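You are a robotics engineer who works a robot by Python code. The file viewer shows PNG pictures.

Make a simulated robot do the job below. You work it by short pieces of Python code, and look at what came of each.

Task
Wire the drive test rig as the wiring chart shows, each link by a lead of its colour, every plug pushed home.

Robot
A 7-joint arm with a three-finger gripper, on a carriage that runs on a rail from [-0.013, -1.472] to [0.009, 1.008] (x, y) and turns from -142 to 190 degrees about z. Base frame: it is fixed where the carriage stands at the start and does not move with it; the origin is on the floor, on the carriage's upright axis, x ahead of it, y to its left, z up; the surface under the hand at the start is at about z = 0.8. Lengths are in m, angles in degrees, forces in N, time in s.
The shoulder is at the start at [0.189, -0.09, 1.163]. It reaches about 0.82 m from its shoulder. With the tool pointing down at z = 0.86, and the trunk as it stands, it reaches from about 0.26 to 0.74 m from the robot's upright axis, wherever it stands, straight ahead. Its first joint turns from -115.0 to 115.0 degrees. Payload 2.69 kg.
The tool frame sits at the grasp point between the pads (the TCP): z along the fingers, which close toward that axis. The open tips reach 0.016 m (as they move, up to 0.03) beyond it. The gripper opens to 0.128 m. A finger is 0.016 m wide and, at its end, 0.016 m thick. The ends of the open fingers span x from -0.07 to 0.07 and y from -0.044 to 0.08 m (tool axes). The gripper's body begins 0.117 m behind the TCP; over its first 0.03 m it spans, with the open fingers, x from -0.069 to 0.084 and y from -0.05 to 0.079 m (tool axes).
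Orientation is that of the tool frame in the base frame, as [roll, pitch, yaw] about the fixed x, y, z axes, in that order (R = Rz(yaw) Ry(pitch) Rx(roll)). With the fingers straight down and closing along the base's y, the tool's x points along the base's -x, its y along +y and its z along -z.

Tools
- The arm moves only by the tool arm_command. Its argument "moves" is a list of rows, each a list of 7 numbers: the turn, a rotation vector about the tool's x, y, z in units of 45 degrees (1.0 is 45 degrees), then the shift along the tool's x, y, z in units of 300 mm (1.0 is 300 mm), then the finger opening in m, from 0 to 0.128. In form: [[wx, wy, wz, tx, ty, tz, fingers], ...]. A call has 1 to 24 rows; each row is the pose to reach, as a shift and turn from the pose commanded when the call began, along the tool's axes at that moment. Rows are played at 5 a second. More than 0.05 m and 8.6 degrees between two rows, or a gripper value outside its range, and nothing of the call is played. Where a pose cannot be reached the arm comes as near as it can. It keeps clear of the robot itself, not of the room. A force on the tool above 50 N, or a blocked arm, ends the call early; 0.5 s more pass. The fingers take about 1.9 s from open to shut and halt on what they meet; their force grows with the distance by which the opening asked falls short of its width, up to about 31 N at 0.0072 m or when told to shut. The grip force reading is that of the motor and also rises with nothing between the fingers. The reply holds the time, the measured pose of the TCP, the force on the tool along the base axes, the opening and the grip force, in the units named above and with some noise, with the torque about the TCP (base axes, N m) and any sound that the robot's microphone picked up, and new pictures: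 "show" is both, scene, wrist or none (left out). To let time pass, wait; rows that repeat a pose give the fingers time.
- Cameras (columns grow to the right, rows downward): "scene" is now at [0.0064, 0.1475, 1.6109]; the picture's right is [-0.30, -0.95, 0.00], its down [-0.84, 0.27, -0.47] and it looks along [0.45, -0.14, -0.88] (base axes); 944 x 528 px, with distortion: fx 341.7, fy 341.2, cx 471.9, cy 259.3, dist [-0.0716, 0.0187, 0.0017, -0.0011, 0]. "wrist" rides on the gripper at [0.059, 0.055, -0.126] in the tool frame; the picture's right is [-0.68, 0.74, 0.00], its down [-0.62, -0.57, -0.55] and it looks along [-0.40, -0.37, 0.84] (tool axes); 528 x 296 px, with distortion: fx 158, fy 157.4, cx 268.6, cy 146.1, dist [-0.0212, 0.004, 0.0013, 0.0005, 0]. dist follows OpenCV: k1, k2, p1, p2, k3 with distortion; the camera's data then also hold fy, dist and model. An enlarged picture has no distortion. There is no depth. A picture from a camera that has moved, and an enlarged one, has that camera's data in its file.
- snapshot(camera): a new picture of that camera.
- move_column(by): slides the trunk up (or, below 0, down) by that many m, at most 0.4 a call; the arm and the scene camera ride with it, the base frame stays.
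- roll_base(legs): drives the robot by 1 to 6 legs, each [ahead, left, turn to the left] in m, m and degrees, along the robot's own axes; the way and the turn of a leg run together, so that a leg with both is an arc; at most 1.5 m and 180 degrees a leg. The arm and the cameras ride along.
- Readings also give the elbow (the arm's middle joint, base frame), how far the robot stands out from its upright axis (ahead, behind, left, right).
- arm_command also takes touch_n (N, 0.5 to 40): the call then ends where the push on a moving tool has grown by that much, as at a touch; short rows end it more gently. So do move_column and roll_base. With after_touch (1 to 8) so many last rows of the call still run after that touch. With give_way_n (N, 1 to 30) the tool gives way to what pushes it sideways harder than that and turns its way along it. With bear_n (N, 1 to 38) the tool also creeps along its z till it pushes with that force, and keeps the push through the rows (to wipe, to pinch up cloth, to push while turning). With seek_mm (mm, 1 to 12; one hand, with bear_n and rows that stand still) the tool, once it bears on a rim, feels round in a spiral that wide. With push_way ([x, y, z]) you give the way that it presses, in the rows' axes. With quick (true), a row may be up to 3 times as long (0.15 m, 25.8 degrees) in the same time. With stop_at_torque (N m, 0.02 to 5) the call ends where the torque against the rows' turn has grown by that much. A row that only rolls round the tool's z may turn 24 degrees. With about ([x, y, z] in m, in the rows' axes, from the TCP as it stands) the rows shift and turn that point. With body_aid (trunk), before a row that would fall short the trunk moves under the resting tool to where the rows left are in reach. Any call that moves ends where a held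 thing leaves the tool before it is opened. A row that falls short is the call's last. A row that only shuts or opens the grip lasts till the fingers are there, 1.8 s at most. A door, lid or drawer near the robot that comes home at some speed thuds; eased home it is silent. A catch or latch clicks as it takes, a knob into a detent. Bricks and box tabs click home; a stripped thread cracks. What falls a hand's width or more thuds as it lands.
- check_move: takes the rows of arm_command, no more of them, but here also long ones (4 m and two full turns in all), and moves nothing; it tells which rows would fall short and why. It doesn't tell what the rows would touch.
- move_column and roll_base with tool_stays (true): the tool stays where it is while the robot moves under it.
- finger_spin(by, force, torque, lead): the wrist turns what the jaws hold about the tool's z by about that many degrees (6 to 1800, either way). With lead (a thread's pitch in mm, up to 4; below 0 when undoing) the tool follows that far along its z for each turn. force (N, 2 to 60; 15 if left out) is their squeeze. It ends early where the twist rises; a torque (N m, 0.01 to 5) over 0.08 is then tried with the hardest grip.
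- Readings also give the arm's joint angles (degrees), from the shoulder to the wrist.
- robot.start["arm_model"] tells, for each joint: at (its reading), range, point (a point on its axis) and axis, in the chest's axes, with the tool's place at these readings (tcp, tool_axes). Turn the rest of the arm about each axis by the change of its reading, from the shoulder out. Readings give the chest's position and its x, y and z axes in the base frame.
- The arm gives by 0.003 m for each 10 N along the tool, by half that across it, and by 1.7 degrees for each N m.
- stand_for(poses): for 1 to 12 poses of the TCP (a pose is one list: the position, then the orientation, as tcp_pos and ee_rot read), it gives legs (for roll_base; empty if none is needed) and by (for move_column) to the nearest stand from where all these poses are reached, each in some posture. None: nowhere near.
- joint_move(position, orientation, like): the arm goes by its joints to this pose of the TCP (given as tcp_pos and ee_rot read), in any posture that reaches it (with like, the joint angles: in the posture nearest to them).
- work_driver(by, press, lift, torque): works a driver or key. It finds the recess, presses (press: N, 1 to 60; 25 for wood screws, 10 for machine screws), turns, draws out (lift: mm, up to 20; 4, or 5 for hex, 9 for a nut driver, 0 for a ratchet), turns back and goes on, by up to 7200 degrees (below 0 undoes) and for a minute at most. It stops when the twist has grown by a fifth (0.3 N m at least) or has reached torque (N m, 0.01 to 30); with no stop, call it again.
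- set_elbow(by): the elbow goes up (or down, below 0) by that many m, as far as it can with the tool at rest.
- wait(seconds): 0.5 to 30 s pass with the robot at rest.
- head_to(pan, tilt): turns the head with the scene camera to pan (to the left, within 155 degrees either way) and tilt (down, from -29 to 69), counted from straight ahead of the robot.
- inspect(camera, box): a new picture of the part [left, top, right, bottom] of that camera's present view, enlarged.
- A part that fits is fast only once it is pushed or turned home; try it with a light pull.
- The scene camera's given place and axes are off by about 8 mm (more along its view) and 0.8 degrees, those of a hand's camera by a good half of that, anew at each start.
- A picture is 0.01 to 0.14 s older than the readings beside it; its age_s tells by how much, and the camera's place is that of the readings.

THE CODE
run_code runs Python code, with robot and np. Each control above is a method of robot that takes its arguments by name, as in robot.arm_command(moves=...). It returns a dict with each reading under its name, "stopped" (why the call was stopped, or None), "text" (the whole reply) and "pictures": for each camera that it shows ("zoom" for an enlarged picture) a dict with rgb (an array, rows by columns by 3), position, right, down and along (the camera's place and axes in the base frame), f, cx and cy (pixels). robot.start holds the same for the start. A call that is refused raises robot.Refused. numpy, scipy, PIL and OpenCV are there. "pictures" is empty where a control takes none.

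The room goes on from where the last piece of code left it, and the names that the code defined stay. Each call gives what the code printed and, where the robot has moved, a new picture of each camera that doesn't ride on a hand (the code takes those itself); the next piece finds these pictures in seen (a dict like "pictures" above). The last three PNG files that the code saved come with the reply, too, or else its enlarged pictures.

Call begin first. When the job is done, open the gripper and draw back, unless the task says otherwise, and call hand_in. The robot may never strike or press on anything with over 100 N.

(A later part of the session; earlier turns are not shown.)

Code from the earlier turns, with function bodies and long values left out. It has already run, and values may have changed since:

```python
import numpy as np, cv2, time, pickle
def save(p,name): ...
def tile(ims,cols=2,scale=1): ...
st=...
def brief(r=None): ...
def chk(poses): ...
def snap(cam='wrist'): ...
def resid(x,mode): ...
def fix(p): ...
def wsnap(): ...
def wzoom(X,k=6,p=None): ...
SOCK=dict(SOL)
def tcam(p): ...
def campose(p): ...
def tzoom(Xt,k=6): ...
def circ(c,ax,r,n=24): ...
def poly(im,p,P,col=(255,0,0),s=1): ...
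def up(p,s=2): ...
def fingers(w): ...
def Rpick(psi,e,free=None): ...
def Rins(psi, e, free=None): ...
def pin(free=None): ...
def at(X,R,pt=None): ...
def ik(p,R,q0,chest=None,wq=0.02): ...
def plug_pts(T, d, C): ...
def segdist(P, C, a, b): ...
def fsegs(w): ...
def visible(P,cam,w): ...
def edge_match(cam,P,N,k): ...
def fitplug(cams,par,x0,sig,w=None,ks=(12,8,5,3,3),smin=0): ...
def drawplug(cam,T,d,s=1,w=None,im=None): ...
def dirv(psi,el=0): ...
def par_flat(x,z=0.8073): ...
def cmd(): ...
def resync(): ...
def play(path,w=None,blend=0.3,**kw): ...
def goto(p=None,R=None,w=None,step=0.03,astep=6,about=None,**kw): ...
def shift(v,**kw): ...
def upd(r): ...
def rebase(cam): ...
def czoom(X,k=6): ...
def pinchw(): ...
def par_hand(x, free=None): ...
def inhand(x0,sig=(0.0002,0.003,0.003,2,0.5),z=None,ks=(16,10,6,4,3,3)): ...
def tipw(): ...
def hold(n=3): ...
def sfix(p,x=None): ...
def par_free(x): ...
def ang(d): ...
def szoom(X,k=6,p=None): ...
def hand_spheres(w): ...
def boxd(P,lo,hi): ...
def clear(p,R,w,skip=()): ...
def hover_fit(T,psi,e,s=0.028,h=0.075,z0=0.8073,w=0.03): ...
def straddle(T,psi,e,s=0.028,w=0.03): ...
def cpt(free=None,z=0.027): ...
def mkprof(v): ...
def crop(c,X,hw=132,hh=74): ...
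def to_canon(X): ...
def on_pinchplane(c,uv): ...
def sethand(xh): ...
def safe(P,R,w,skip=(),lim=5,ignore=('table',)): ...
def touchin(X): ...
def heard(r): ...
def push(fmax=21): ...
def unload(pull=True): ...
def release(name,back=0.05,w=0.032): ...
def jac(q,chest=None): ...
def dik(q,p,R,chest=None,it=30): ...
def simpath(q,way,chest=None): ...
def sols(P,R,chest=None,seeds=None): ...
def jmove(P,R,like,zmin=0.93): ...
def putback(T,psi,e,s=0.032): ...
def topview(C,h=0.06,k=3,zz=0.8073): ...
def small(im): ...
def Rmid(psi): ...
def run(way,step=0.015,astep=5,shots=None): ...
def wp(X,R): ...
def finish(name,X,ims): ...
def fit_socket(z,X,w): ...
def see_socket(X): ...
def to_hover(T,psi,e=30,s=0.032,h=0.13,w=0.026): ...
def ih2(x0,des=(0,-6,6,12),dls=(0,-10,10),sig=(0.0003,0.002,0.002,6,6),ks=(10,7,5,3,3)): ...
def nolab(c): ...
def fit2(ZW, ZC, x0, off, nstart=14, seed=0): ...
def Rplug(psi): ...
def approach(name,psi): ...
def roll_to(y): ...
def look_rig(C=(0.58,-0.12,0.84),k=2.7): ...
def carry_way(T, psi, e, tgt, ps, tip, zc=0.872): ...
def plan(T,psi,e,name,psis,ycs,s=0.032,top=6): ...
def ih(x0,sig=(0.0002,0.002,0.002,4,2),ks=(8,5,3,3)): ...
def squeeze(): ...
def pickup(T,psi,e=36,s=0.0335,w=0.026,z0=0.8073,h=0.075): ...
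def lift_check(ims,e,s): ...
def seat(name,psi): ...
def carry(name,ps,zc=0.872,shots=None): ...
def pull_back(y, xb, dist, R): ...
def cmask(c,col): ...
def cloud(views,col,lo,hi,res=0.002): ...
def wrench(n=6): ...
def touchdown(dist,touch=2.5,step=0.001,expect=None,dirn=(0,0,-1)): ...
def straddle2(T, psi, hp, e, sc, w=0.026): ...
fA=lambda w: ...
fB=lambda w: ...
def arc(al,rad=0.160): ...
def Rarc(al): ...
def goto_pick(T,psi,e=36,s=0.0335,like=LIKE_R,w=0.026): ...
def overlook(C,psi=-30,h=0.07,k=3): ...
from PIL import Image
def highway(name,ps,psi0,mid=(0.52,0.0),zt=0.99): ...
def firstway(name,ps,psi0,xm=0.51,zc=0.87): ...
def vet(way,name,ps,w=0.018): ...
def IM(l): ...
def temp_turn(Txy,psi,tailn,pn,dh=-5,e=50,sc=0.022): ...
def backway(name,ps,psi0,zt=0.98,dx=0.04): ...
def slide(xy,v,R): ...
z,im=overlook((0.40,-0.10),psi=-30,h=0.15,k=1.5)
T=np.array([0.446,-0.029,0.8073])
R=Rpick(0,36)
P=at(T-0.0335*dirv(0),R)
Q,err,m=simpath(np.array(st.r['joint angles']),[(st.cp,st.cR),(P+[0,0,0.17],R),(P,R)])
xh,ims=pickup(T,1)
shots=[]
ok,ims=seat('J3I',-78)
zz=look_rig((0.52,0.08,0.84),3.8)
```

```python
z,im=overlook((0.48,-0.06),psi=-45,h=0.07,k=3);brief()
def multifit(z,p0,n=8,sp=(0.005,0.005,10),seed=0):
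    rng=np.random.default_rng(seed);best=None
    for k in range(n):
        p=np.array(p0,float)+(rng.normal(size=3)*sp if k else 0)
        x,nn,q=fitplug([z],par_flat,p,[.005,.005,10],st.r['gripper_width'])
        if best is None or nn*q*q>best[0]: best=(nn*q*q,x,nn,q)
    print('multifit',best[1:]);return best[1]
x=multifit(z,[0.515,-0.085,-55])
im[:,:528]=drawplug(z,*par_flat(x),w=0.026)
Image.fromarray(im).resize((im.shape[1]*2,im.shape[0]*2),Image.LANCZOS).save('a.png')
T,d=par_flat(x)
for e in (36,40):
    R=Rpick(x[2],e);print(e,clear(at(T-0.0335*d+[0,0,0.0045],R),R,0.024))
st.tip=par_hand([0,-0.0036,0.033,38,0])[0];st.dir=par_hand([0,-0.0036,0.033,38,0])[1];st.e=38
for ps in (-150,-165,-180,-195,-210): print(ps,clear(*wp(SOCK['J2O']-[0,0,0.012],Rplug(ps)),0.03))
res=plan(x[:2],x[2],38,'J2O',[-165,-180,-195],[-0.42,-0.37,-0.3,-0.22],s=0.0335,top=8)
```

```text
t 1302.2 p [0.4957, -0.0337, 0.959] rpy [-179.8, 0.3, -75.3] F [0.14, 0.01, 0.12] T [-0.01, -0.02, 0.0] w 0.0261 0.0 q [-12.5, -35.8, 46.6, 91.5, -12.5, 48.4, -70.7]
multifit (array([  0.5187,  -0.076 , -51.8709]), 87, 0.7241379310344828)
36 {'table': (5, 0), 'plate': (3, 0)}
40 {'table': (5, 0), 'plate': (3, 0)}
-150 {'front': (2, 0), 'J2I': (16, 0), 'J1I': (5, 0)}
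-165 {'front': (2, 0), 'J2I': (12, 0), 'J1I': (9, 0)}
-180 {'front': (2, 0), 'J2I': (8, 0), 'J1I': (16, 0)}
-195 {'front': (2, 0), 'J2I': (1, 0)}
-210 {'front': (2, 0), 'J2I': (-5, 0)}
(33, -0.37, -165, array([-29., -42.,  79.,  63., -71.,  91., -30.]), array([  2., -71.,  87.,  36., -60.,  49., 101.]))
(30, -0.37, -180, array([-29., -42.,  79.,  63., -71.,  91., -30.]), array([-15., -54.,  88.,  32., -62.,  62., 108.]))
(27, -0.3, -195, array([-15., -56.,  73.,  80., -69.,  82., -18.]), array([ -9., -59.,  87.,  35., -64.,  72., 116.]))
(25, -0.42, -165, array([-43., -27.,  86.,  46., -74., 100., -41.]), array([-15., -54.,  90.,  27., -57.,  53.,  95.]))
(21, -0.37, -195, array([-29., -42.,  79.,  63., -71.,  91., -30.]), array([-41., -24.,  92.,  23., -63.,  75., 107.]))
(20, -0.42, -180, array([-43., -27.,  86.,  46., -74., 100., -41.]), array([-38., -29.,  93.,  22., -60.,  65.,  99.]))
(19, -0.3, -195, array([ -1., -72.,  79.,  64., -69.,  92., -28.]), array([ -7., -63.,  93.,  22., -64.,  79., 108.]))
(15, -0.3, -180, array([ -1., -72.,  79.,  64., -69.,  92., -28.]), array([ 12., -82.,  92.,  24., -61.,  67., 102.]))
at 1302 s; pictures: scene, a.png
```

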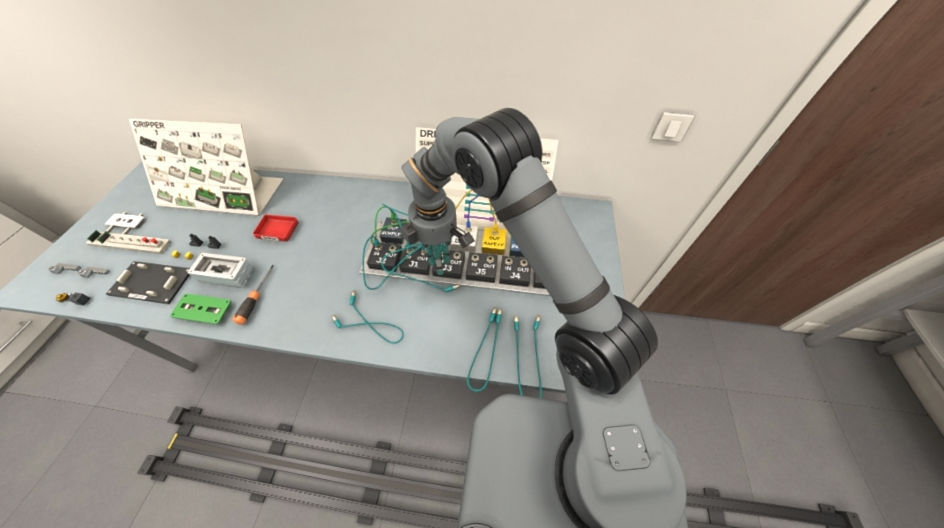

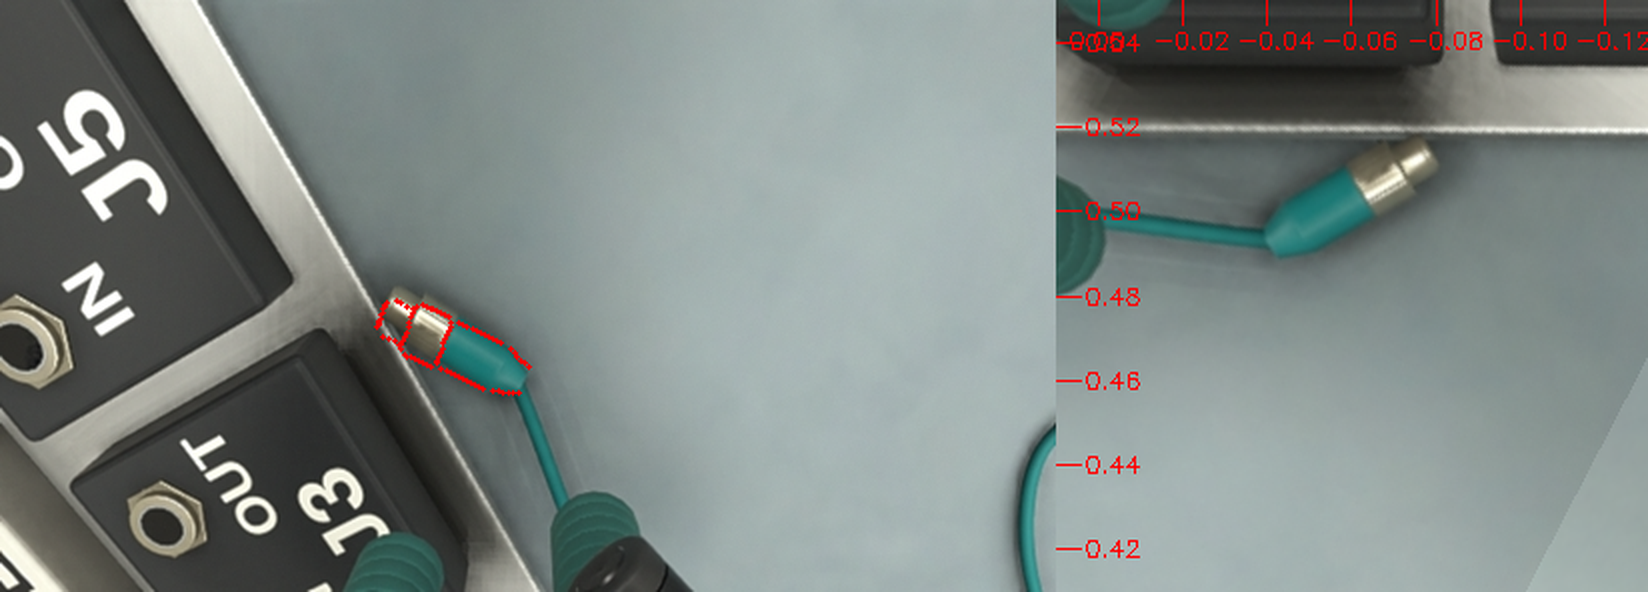

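```python
shift([-0.02,-0.02,0.04])
T=np.array([0.5135,-0.079,0.8073])
assert to_hover(T,-48,e=38,s=0.0335,h=0.16,w=0.024)
R=Rpick(-48,38);goto(at(T-0.0335*dirv(-60)+[0,0,0.085],R),R,about=pin());hold(3)
z=czoom(T-0.022*dirv(-60),5);x=multifit(z,[0.5135,-0.079,-60],sp=(0.002,0.002,4))
T,d=par_flat(x)
for hp in (-58,-50,-42):
  for off in (0,0.002,0.003):
    R=Rpick(hp,38);Pp=T-0.0295*d-0.005*dirv(hp)+off*dirv(hp-90)
    print(hp,off,clear(at(Pp+[0,0,0.004],R),R,0.024))
save(tile([drawplug(z,T,d,w=0.024),snap()['rgb']],2,1.5),'a.png');brief()
```

```text
t 1305.4 p [0.4828, -0.0442, 0.9879] rpy [-147.5, -42.9, -90.9] F [-0.4, -0.2, -0.5] T [0.03, 0.0, 0.01] w 0.0241 0.0 q [-35.2, -35.8, 59.4, 86.0, -72.0, 86.0, -26.8]
multifit (array([  0.5149,  -0.078 , -59.2572]), 89, 0.9101123595505618)
-58 0 {'table': (4, 0), 'plate': (2, 0)}
-58 0.002 {'table': (4, 0), 'plate': (4, 0)}
-58 0.003 {'table': (4, 0), 'plate': (4, 0)}
-50 0 {'table': (4, 0), 'plate': (4, 0)}
-50 0.002 {'table': (4, 0), 'plate': (6, 0)}
-50 0.003 {'table': (4, 0), 'plate': (7, 0)}
-42 0 {'table': (4, 0), 'plate': (7, 0)}
-42 0.002 {'table': (4, 0), 'plate': (8, 0)}
-42 0.003 {'table': (4, 0), 'plate': (9, 0)}
t 1307.1 p [0.4893, -0.0414, 0.9131] rpy [-147.5, -42.9, -90.9] F [0.01, 0.09, -0.11] T [0.0, 0.0, 0.03] w 0.0241 0.0 q [-36.4, -33.7, 72.4, 78.0, -72.2, 81.3, -21.6]
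at 1307 s; pictures: scene, a.png
```

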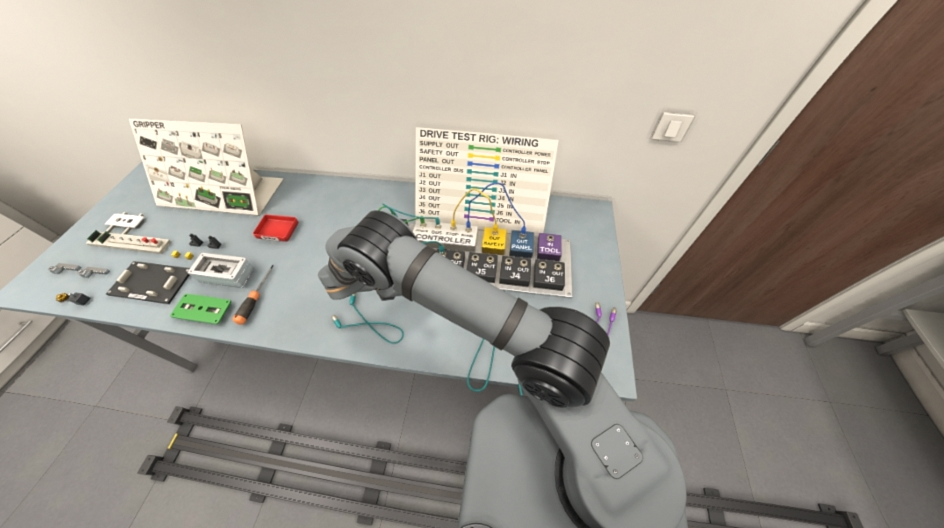

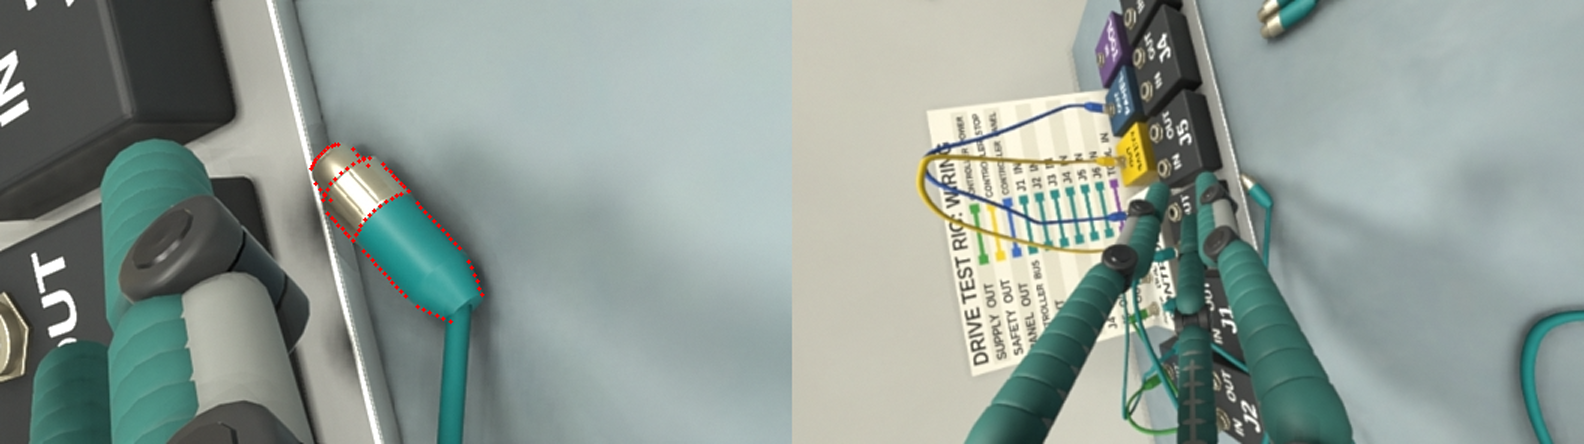

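```python
hp=-52
i2=straddle2(T+0.002*dirv(hp-90),x[2],hp,38,0.0295,w=0.024);brief()
ims=[i2]
if abs(pinchw()[2]-0.812)<0.003:
    shift([-0.004,-0.002,0.0005],step=0.002,blend=0);hold(2)
    z=czoom(T-0.015*d,6);x2=multifit(z,[x[0]-0.002,x[1]-0.003,x[2]],sp=(0.002,0.002,4));ims.append(drawplug(z,*par_flat(x2),w=0.024))
    T2,d2=par_flat(x2);print('s',(T2-pinchw())@d2,'lat',np.cross(d2,pinchw()-T2)[2])
save(tile(IM(ims),2,1.5),'a.png')
```

```text
STOPPED: stopped in row 12: the force on the tool changed by as much as was ask
false touch
STOPPED: stopped in row 8: the force on the tool changed by as much as was aske
pinch rel [-0.0003  0.0005  0.005 ]
t 1315.1 p [0.4874, -0.0399, 0.8326] rpy [-147.4, -43.3, -95.0] F [0.0, 0.4, 1.0] T [0.01, -0.01, 0.02] w 0.0241 0.0 q [-42.1, -25.6, 89.2, 60.3, -71.6, 83.2, -22.6]
multifit (array([  0.5131,  -0.0788, -55.4738]), 58, 0.8103448275862069)
s 0.03517979590275689 lat -0.0028375675965309523
at 1316 s; pictures: scene, a.png
```

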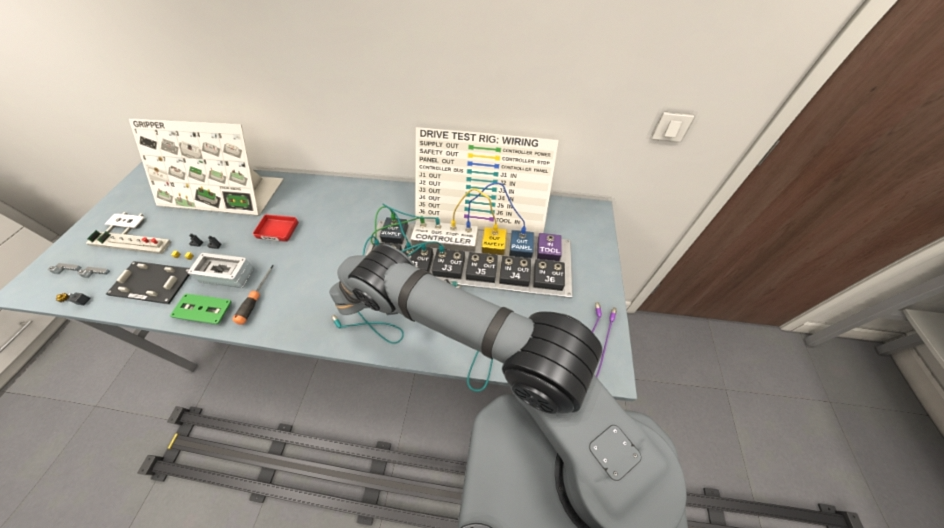

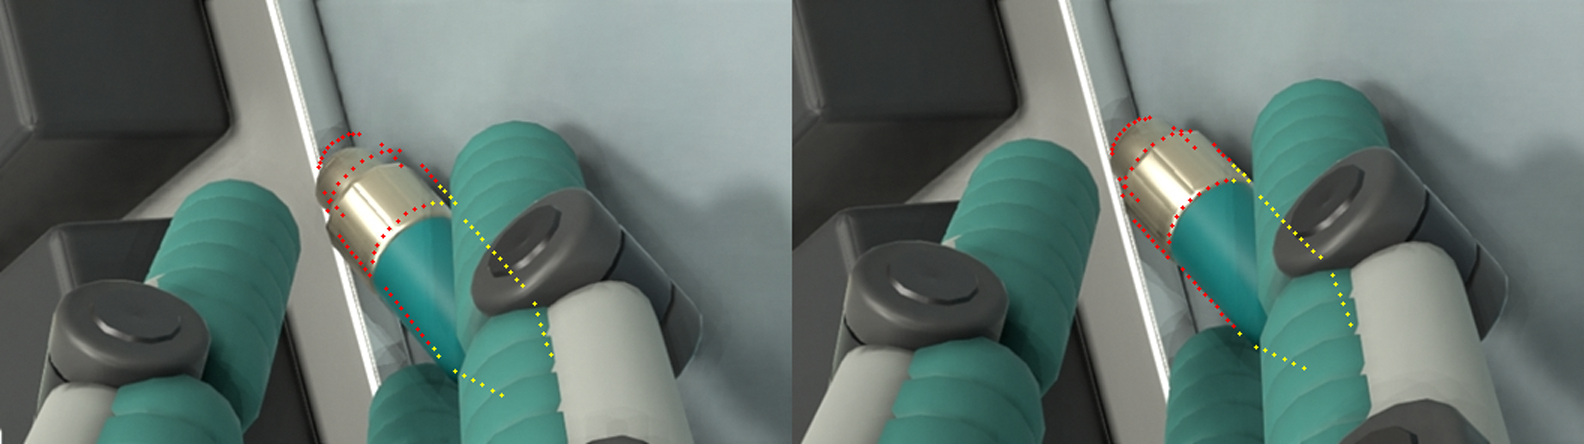

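```python
R=Rpick(-54,38);goto(at(pinchw()+0.0012*d2,R),R,about=pin(),blend=0)
xh,ims=lift_check([],38,0.0335);brief()
save(tile(IM(ims+[snap()]),2,1.5),'a.png')
def overway(name,ps,psi0,zt=1.0):
    S=SOCK[name];T=tipw()
    return [wp([T[0]-0.01,T[1],0.89],Rpick(psi0,65)),wp([T[0],T[1]+0.15*(S[1]-T[1]),0.96],Rins(psi0+0.35*(ps-psi0),15)),wp([0.5*(T[0]+S[0])+0.02,0.5*(T[1]+S[1]),zt+0.02],Rins(psi0+0.75*(ps-psi0),st.e*0.8)),wp([S[0]+0.02,S[1],zt],Rplug(ps)),wp([S[0]+0.012,S[1],0.92],Rplug(ps)),wp(S+[0,0,0.027],Rplug(ps))]
if xh is not None:
    for ps in (-160,-170,-180): print(vet(overway('J2O',ps,-54),'J2O',ps))
```

```text
STOPPED: stopped in row 2: the force on the tool changed by as much as was aske
w 0.0179 31.3 touch z 0.8123 [0.18, 0.2, 3.16] [0.59, 0.32, 1.86]
inhand [-0.     -0.0044  0.034  39.9631 -1.8994] 48 0.85 tip [-0.0012  0.0099  0.0508] contact s 0.0288 margin 0.0069 | 2nd [40.0681 -1.6034] 0.82
t 1322.2 p [0.4851, -0.0441, 0.8543] rpy [-147.4, -43.0, -97.0] F [-0.28, 0.18, 0.01] T [0.01, -0.01, -0.02] w 0.0179 31.3 q [-41.3, -26.3, 85.0, 63.7, -70.5, 84.7, -22.8]
-160 [-108.   70.   82.   50.  -56.   18.   87.] 0.0002 3 6 [{}, {}, {}, {}, {}, {}] {'front': (2, 0), 'J2I': (13, 0), 'J1I': (7, 0)} every row is in reach
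True
-170 [-101.   58.   81.   51.  -67.   28.  105.] 0.0002 10 8 [{}, {}, {}, {}, {}, {}] {'front': (2, 0), 'J2I': (10, 0), 'J1I': (12, 0)} every row is in reach
True
-180 [-88.  39.  81.  53. -72.  40. 116.] 0.0002 23 9 [{}, {}, {}, {}, {}, {}] {'front': (2, 0), 'J2I': (8, 0), 'J1I': (17, 0)} every row is in reach
True
at 1322 s; pictures: scene, a.png
```

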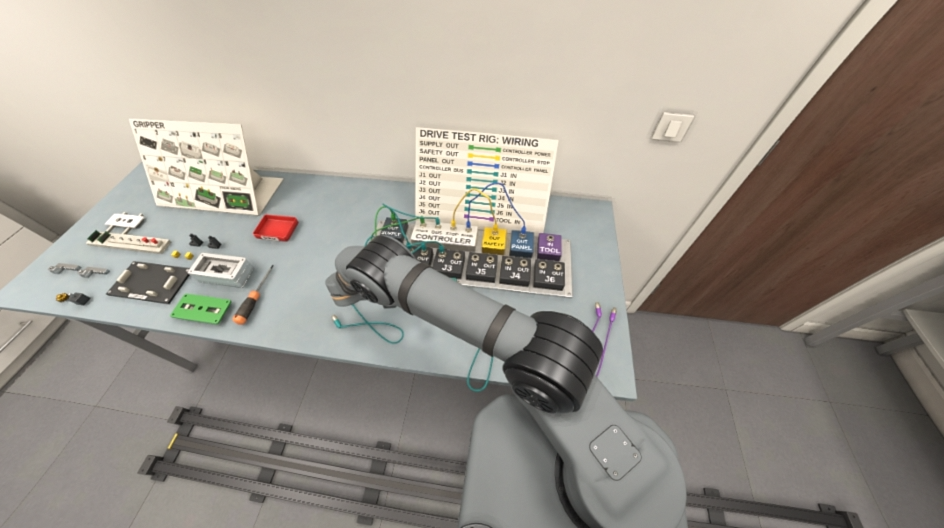

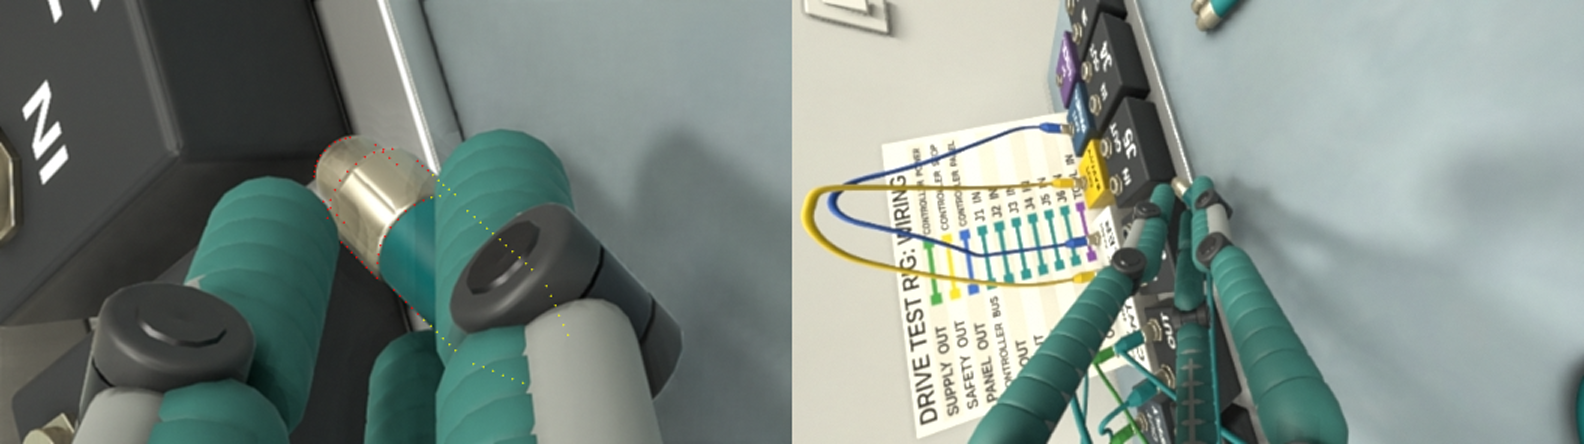

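```python
way=overway('J2O',-175,-54);shots=[]
ok=run(way[:4],shots=shots);brief();print(ok)
zz=look_rig((0.60,0.08,0.9),3.2)
save(tile(IM(shots),2,1.4),'a.png');Image.fromarray(zz['rgb']).save('b.png')
```

```text
t 1333.7 p [0.5903, 0.1341, 1.0462] rpy [159.0, 34.9, 149.0] F [-0.03, 0.1, -0.32] T [-0.01, -0.01, 0.01] w 0.0184 31.1 q [-86.2, 40.0, 56.8, 63.1, -56.7, 43.3, 89.5]
True
at 1335 s; pictures: scene, a.png, b.png
```

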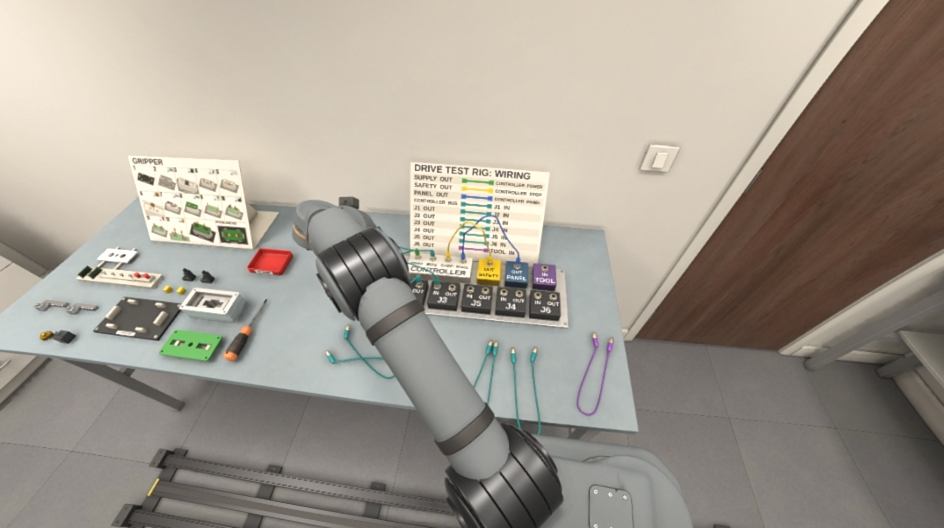

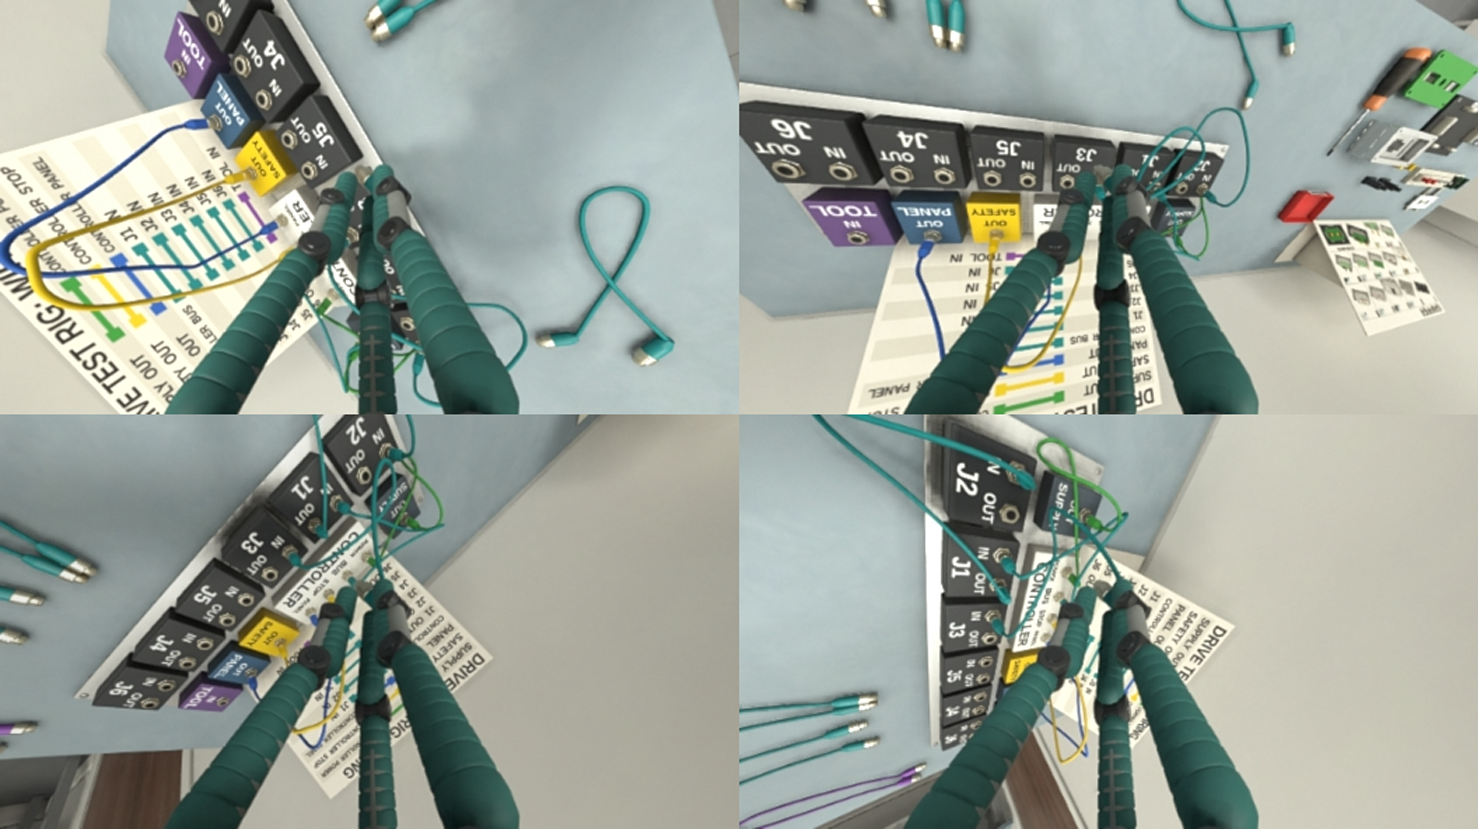

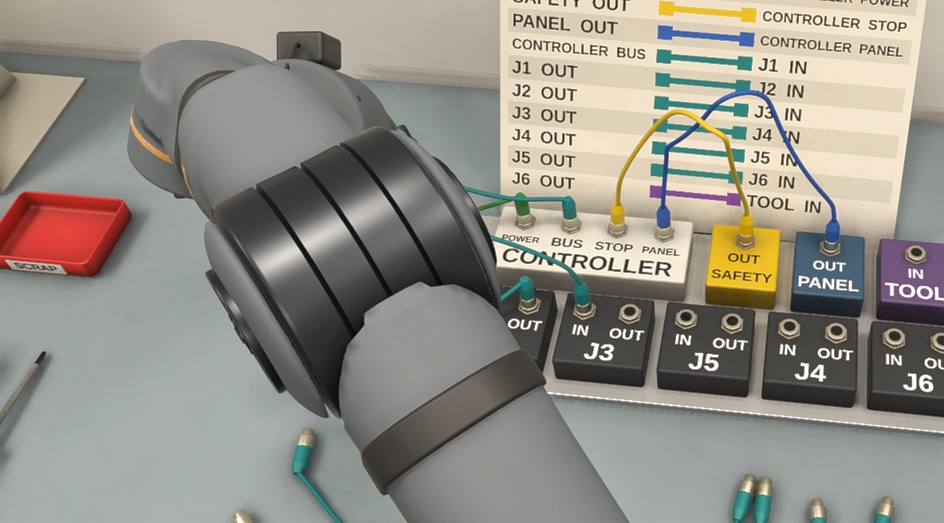

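```python
shots=[]
ok=run(way[4:],shots=shots);brief()
ims=IM(shots)
if ok:
    ok,i2=seat('J2O',-175);ims+=IM(i2);print(ok);brief()
ims.append(snap()['rgb'])
save(tile(ims,2,1.3),'a.png')
```

```text
t 1338.6 p [0.5703, 0.1331, 0.92] rpy [158.9, 35.0, 149.0] F [0.16, -0.26, 0.45] T [-0.01, 0.0, 0.0] w 0.0184 31.0 q [-95.5, 50.0, 73.8, 58.2, -68.9, 34.1, 109.1]
inhand [-0.     -0.0037  0.0333 40.5337 -2.5428] 52 0.96 tip [-0.0015  0.0102  0.0497] contact s 0.0289 margin 0.0060 | 2nd [40.9881 -2.2731] 0.96
hole [0.5956 0.1369 0.848 ] rim (np.int64(70), array([0.5956, 0.1372, 0.848 ]), np.int64(80))
STOPPED: stopped in row 9: the force on the tool changed by as much as was aske
touch tip [0.5943 0.138  0.8461] [0.1, -0.4, 0.7]
SOUND heard: snap
push True -1.8/2.3 -1.9/3.9 -2.2/5.2 -1.6/6.6 -2.8/7.3 -3.7/9.3 -4.0/11.0 -4.1/11.4 -6.5/8.4 -7.9/10.0 -7.9/11.4 [ 0.74 -1.05 11.44]
unload -7.9/8.3 -8.0/4.7 -7.9/3.0 -7.9/1.7 -8.0/0.6 -7.9/-1.2 -7.9/-3.3
True
t 1358.8 p [0.5384, 0.1339, 0.9232] rpy [159.3, 35.1, 149.4] F [0.4, -0.6, 0.3] T [0.03, 0.04, -0.03] w 0.0315 0.1 q [-103.3, 56.4, 72.0, 61.6, -71.1, 34.4, 112.3]
at 1359 s; pictures: scene, a.png
```

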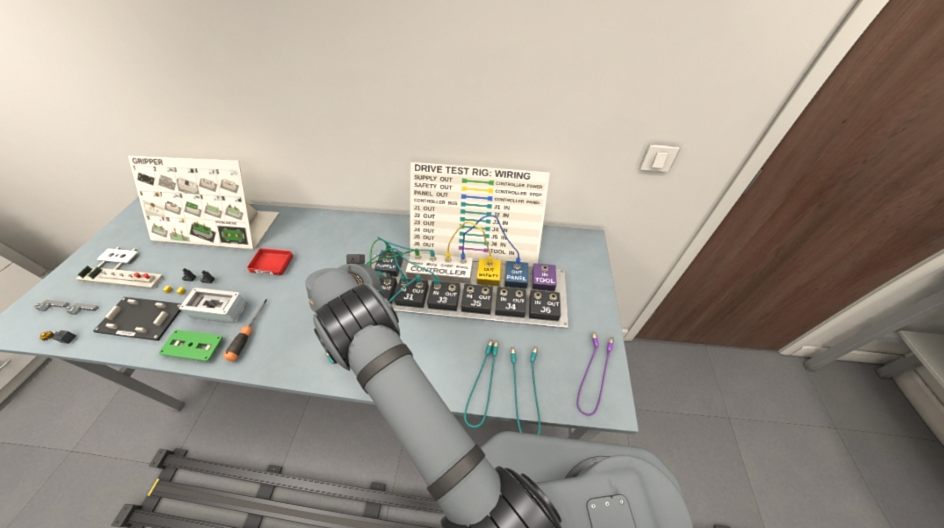

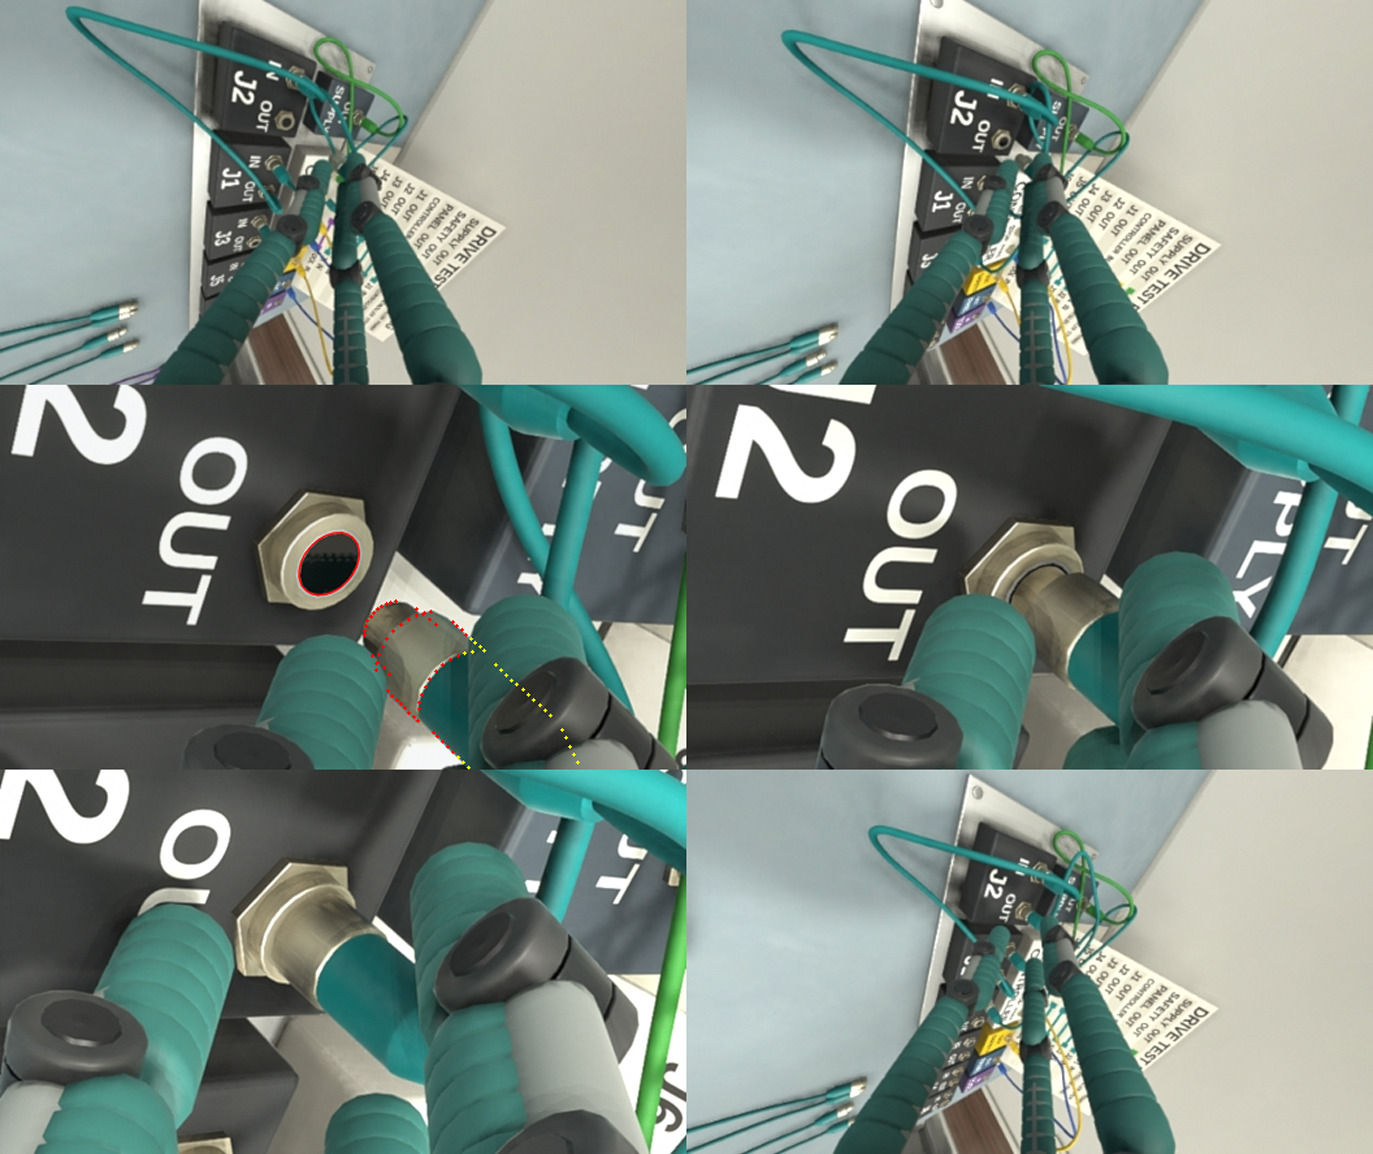

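```python
shift([-0.025,0,0.07],step=0.015);shift([-0.02,-0.10,0.06],step=0.025);brief()
P=np.array([0.47,-0.10,1.06]);R=Rins(-100,0);print(chk([(P,R)])['text'][:200])
goto(P,R,w=0.026,astep=7);brief()
roll_to(-0.52)
z,im=overlook((0.40,-0.22),psi=-30,h=0.13,k=1.6);brief()
Image.fromarray(im).resize((im.shape[1]*2,im.shape[0]*2),Image.LANCZOS).save('a.png')
zz=look_rig((0.58,0.05,0.86),3.5);Image.fromarray(zz['rgb']).save('b.png')
for p0 in ([0.456,-0.186,-10],[0.455,-0.20,-2],[0.435,-0.268,0],[0.445,-0.315,0]): multifit(z,p0,n=5,sp=(0.002,0.002,4))
```

```text
t 1361.6 p [0.4921, 0.0345, 1.0557] rpy [159.2, 35.4, 149.3] F [-0.6, 0.4, 0.3] T [0.0, 0.02, -0.02] w 0.0315 0.1 q [-97.4, 54.5, 34.7, 108.0, -88.3, 28.2, 131.4]
every row is in reach
t 1364.5 p [0.4688, -0.1004, 1.0604] rpy [-179.9, 0.0, -130.0] F [0.0, 0.0, 0.1] T [0.01, 0.01, 0.01] w 0.0256 0.1 q [-23.7, -15.8, 22.5, 109.7, -15.0, 55.9, -26.7]
[-0.0026, -0.5197, -1.2]
t 1370.5 p [0.4063, -0.1928, 0.9585] rpy [-179.9, -0.1, -60.0] F [-0.12, -0.21, 0.04] T [0.01, 0.01, 0.01] w 0.0256 0.1 q [-22.9, -31.5, 36.5, 115.4, -8.7, 32.4, -74.7]
multifit (array([  0.456 ,  -0.1917, -19.1089]), 91, 0.8241758241758241)
multifit (array([ 0.4551, -0.1943,  8.0988]), 91, 0.8461538461538461)
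multifit (array([ 0.4415, -0.2536, 16.488 ]), 40, 0.925)
multifit (array([ 0.4472, -0.3159, -1.986 ]), 34, 0.8529411764705882)
at 1372 s; pictures: scene, a.png, b.png
```

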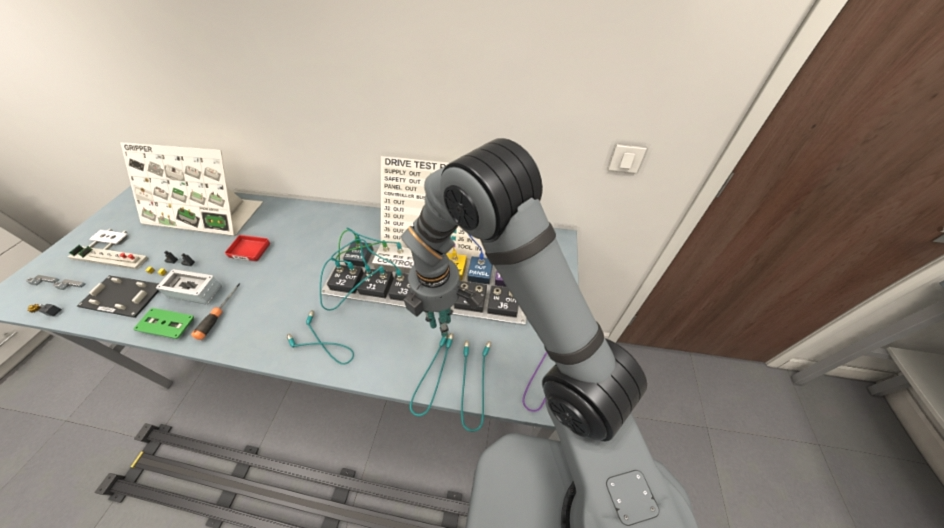

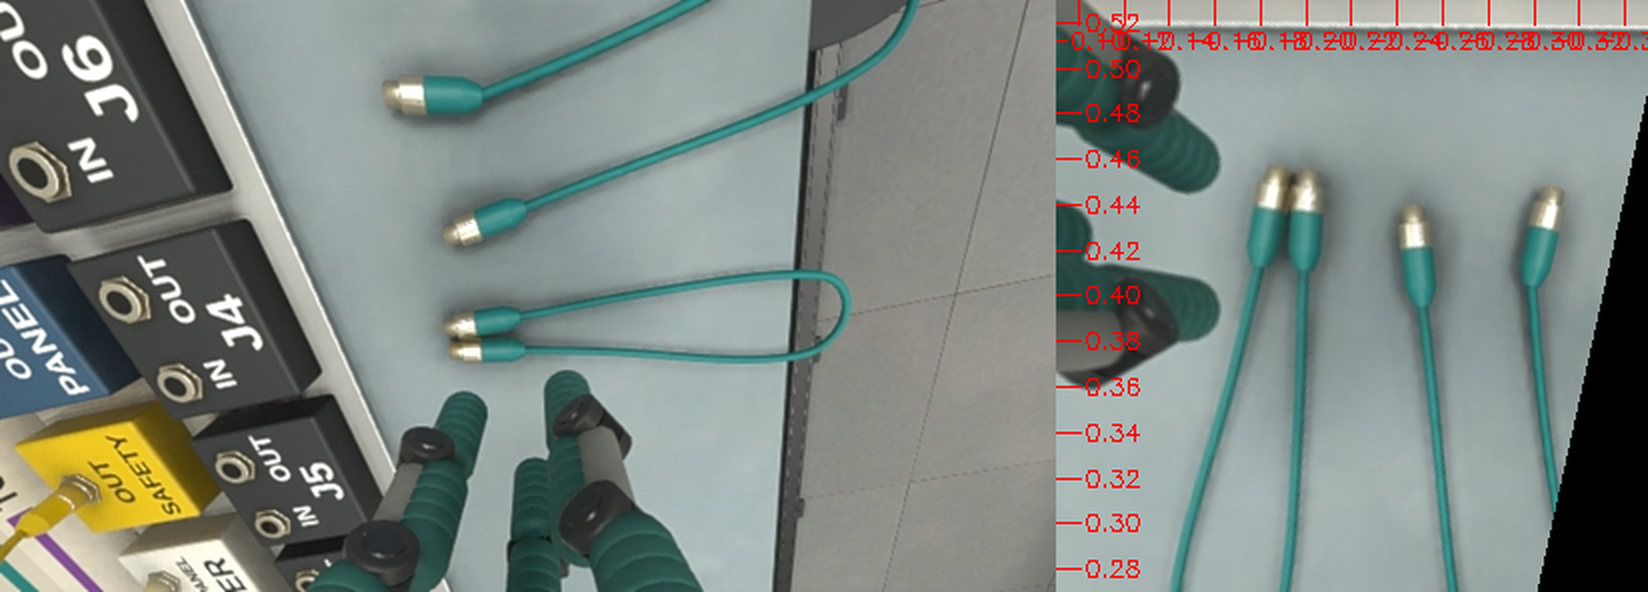

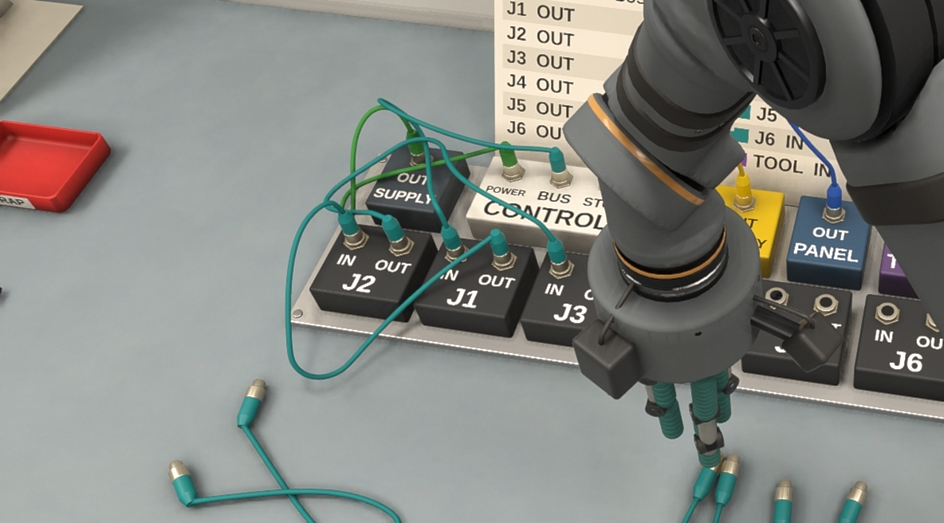

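```python
slide((0.318,-0.1775),(0.03,0.018),Rins(-30,0))
z,im=overlook((0.41,-0.19),psi=-30,h=0.10,k=2);brief()
Image.fromarray(im).resize((im.shape[1]*2,im.shape[0]*2),Image.LANCZOS).save('a.png')
```

```text
STOPPED: stopped in row 16: the force on the tool changed by as much as was ask
[ 0.3182 -0.1778  0.8275]
[ 0.3482 -0.1598  0.8283]
t 1386.3 p [0.4179, -0.1615, 0.9596] rpy [-179.9, -0.1, -60.0] F [-0.16, -0.06, 0.01] T [-0.02, -0.01, 0.02] w 0.026 0.1 q [-24.9, -30.2, 40.0, 106.8, -10.2, 38.4, -75.8]
at 1386 s; pictures: scene, a.png
```

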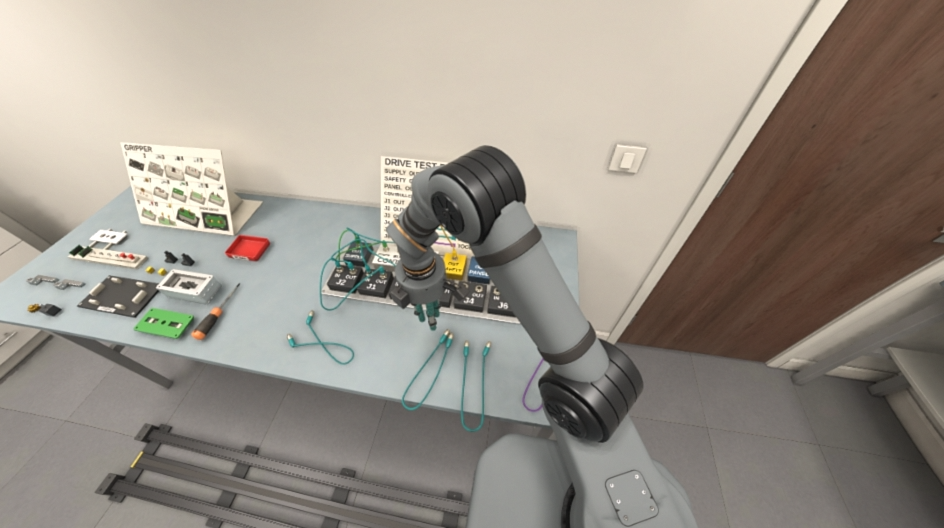

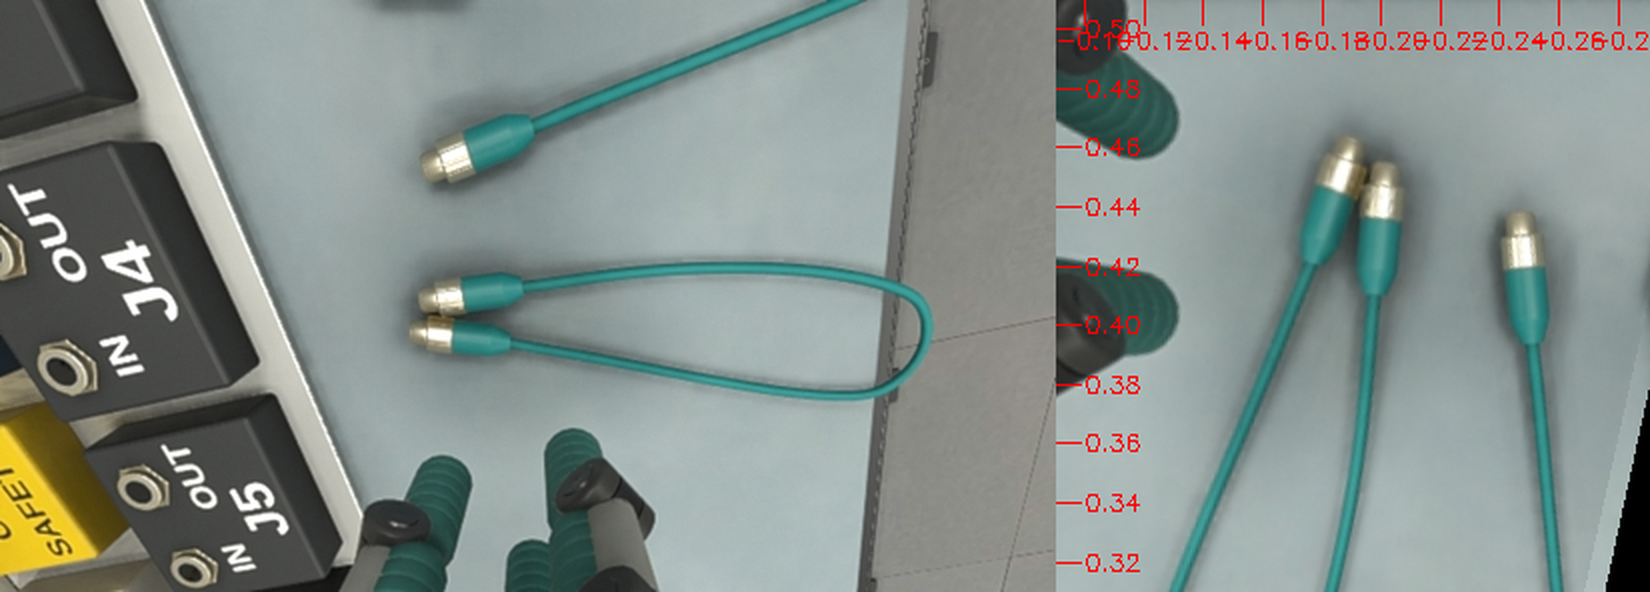

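```python
slide((0.366,-0.1775),(0.036,0.028),Rins(-30,0))
z,im=overlook((0.43,-0.18),psi=-30,h=0.10,k=2);brief()
Image.fromarray(im).resize((im.shape[1]*2,im.shape[0]*2),Image.LANCZOS).save('a.png')
```

```text
STOPPED: stopped in row 12: the force on the tool changed by as much as was ask
[ 0.3654 -0.1786  0.8306]
[ 0.4014 -0.1506  0.8314]
t 1399.9 p [0.4377, -0.1517, 0.9612] rpy [179.7, 0.1, -60.0] F [-0.09, -0.1, 0.1] T [-0.01, -0.03, 0.01] w 0.0255 0.1 q [-24.9, -28.5, 42.7, 100.0, -11.0, 43.5, -79.3]
at 1400 s; pictures: scene, a.png
```

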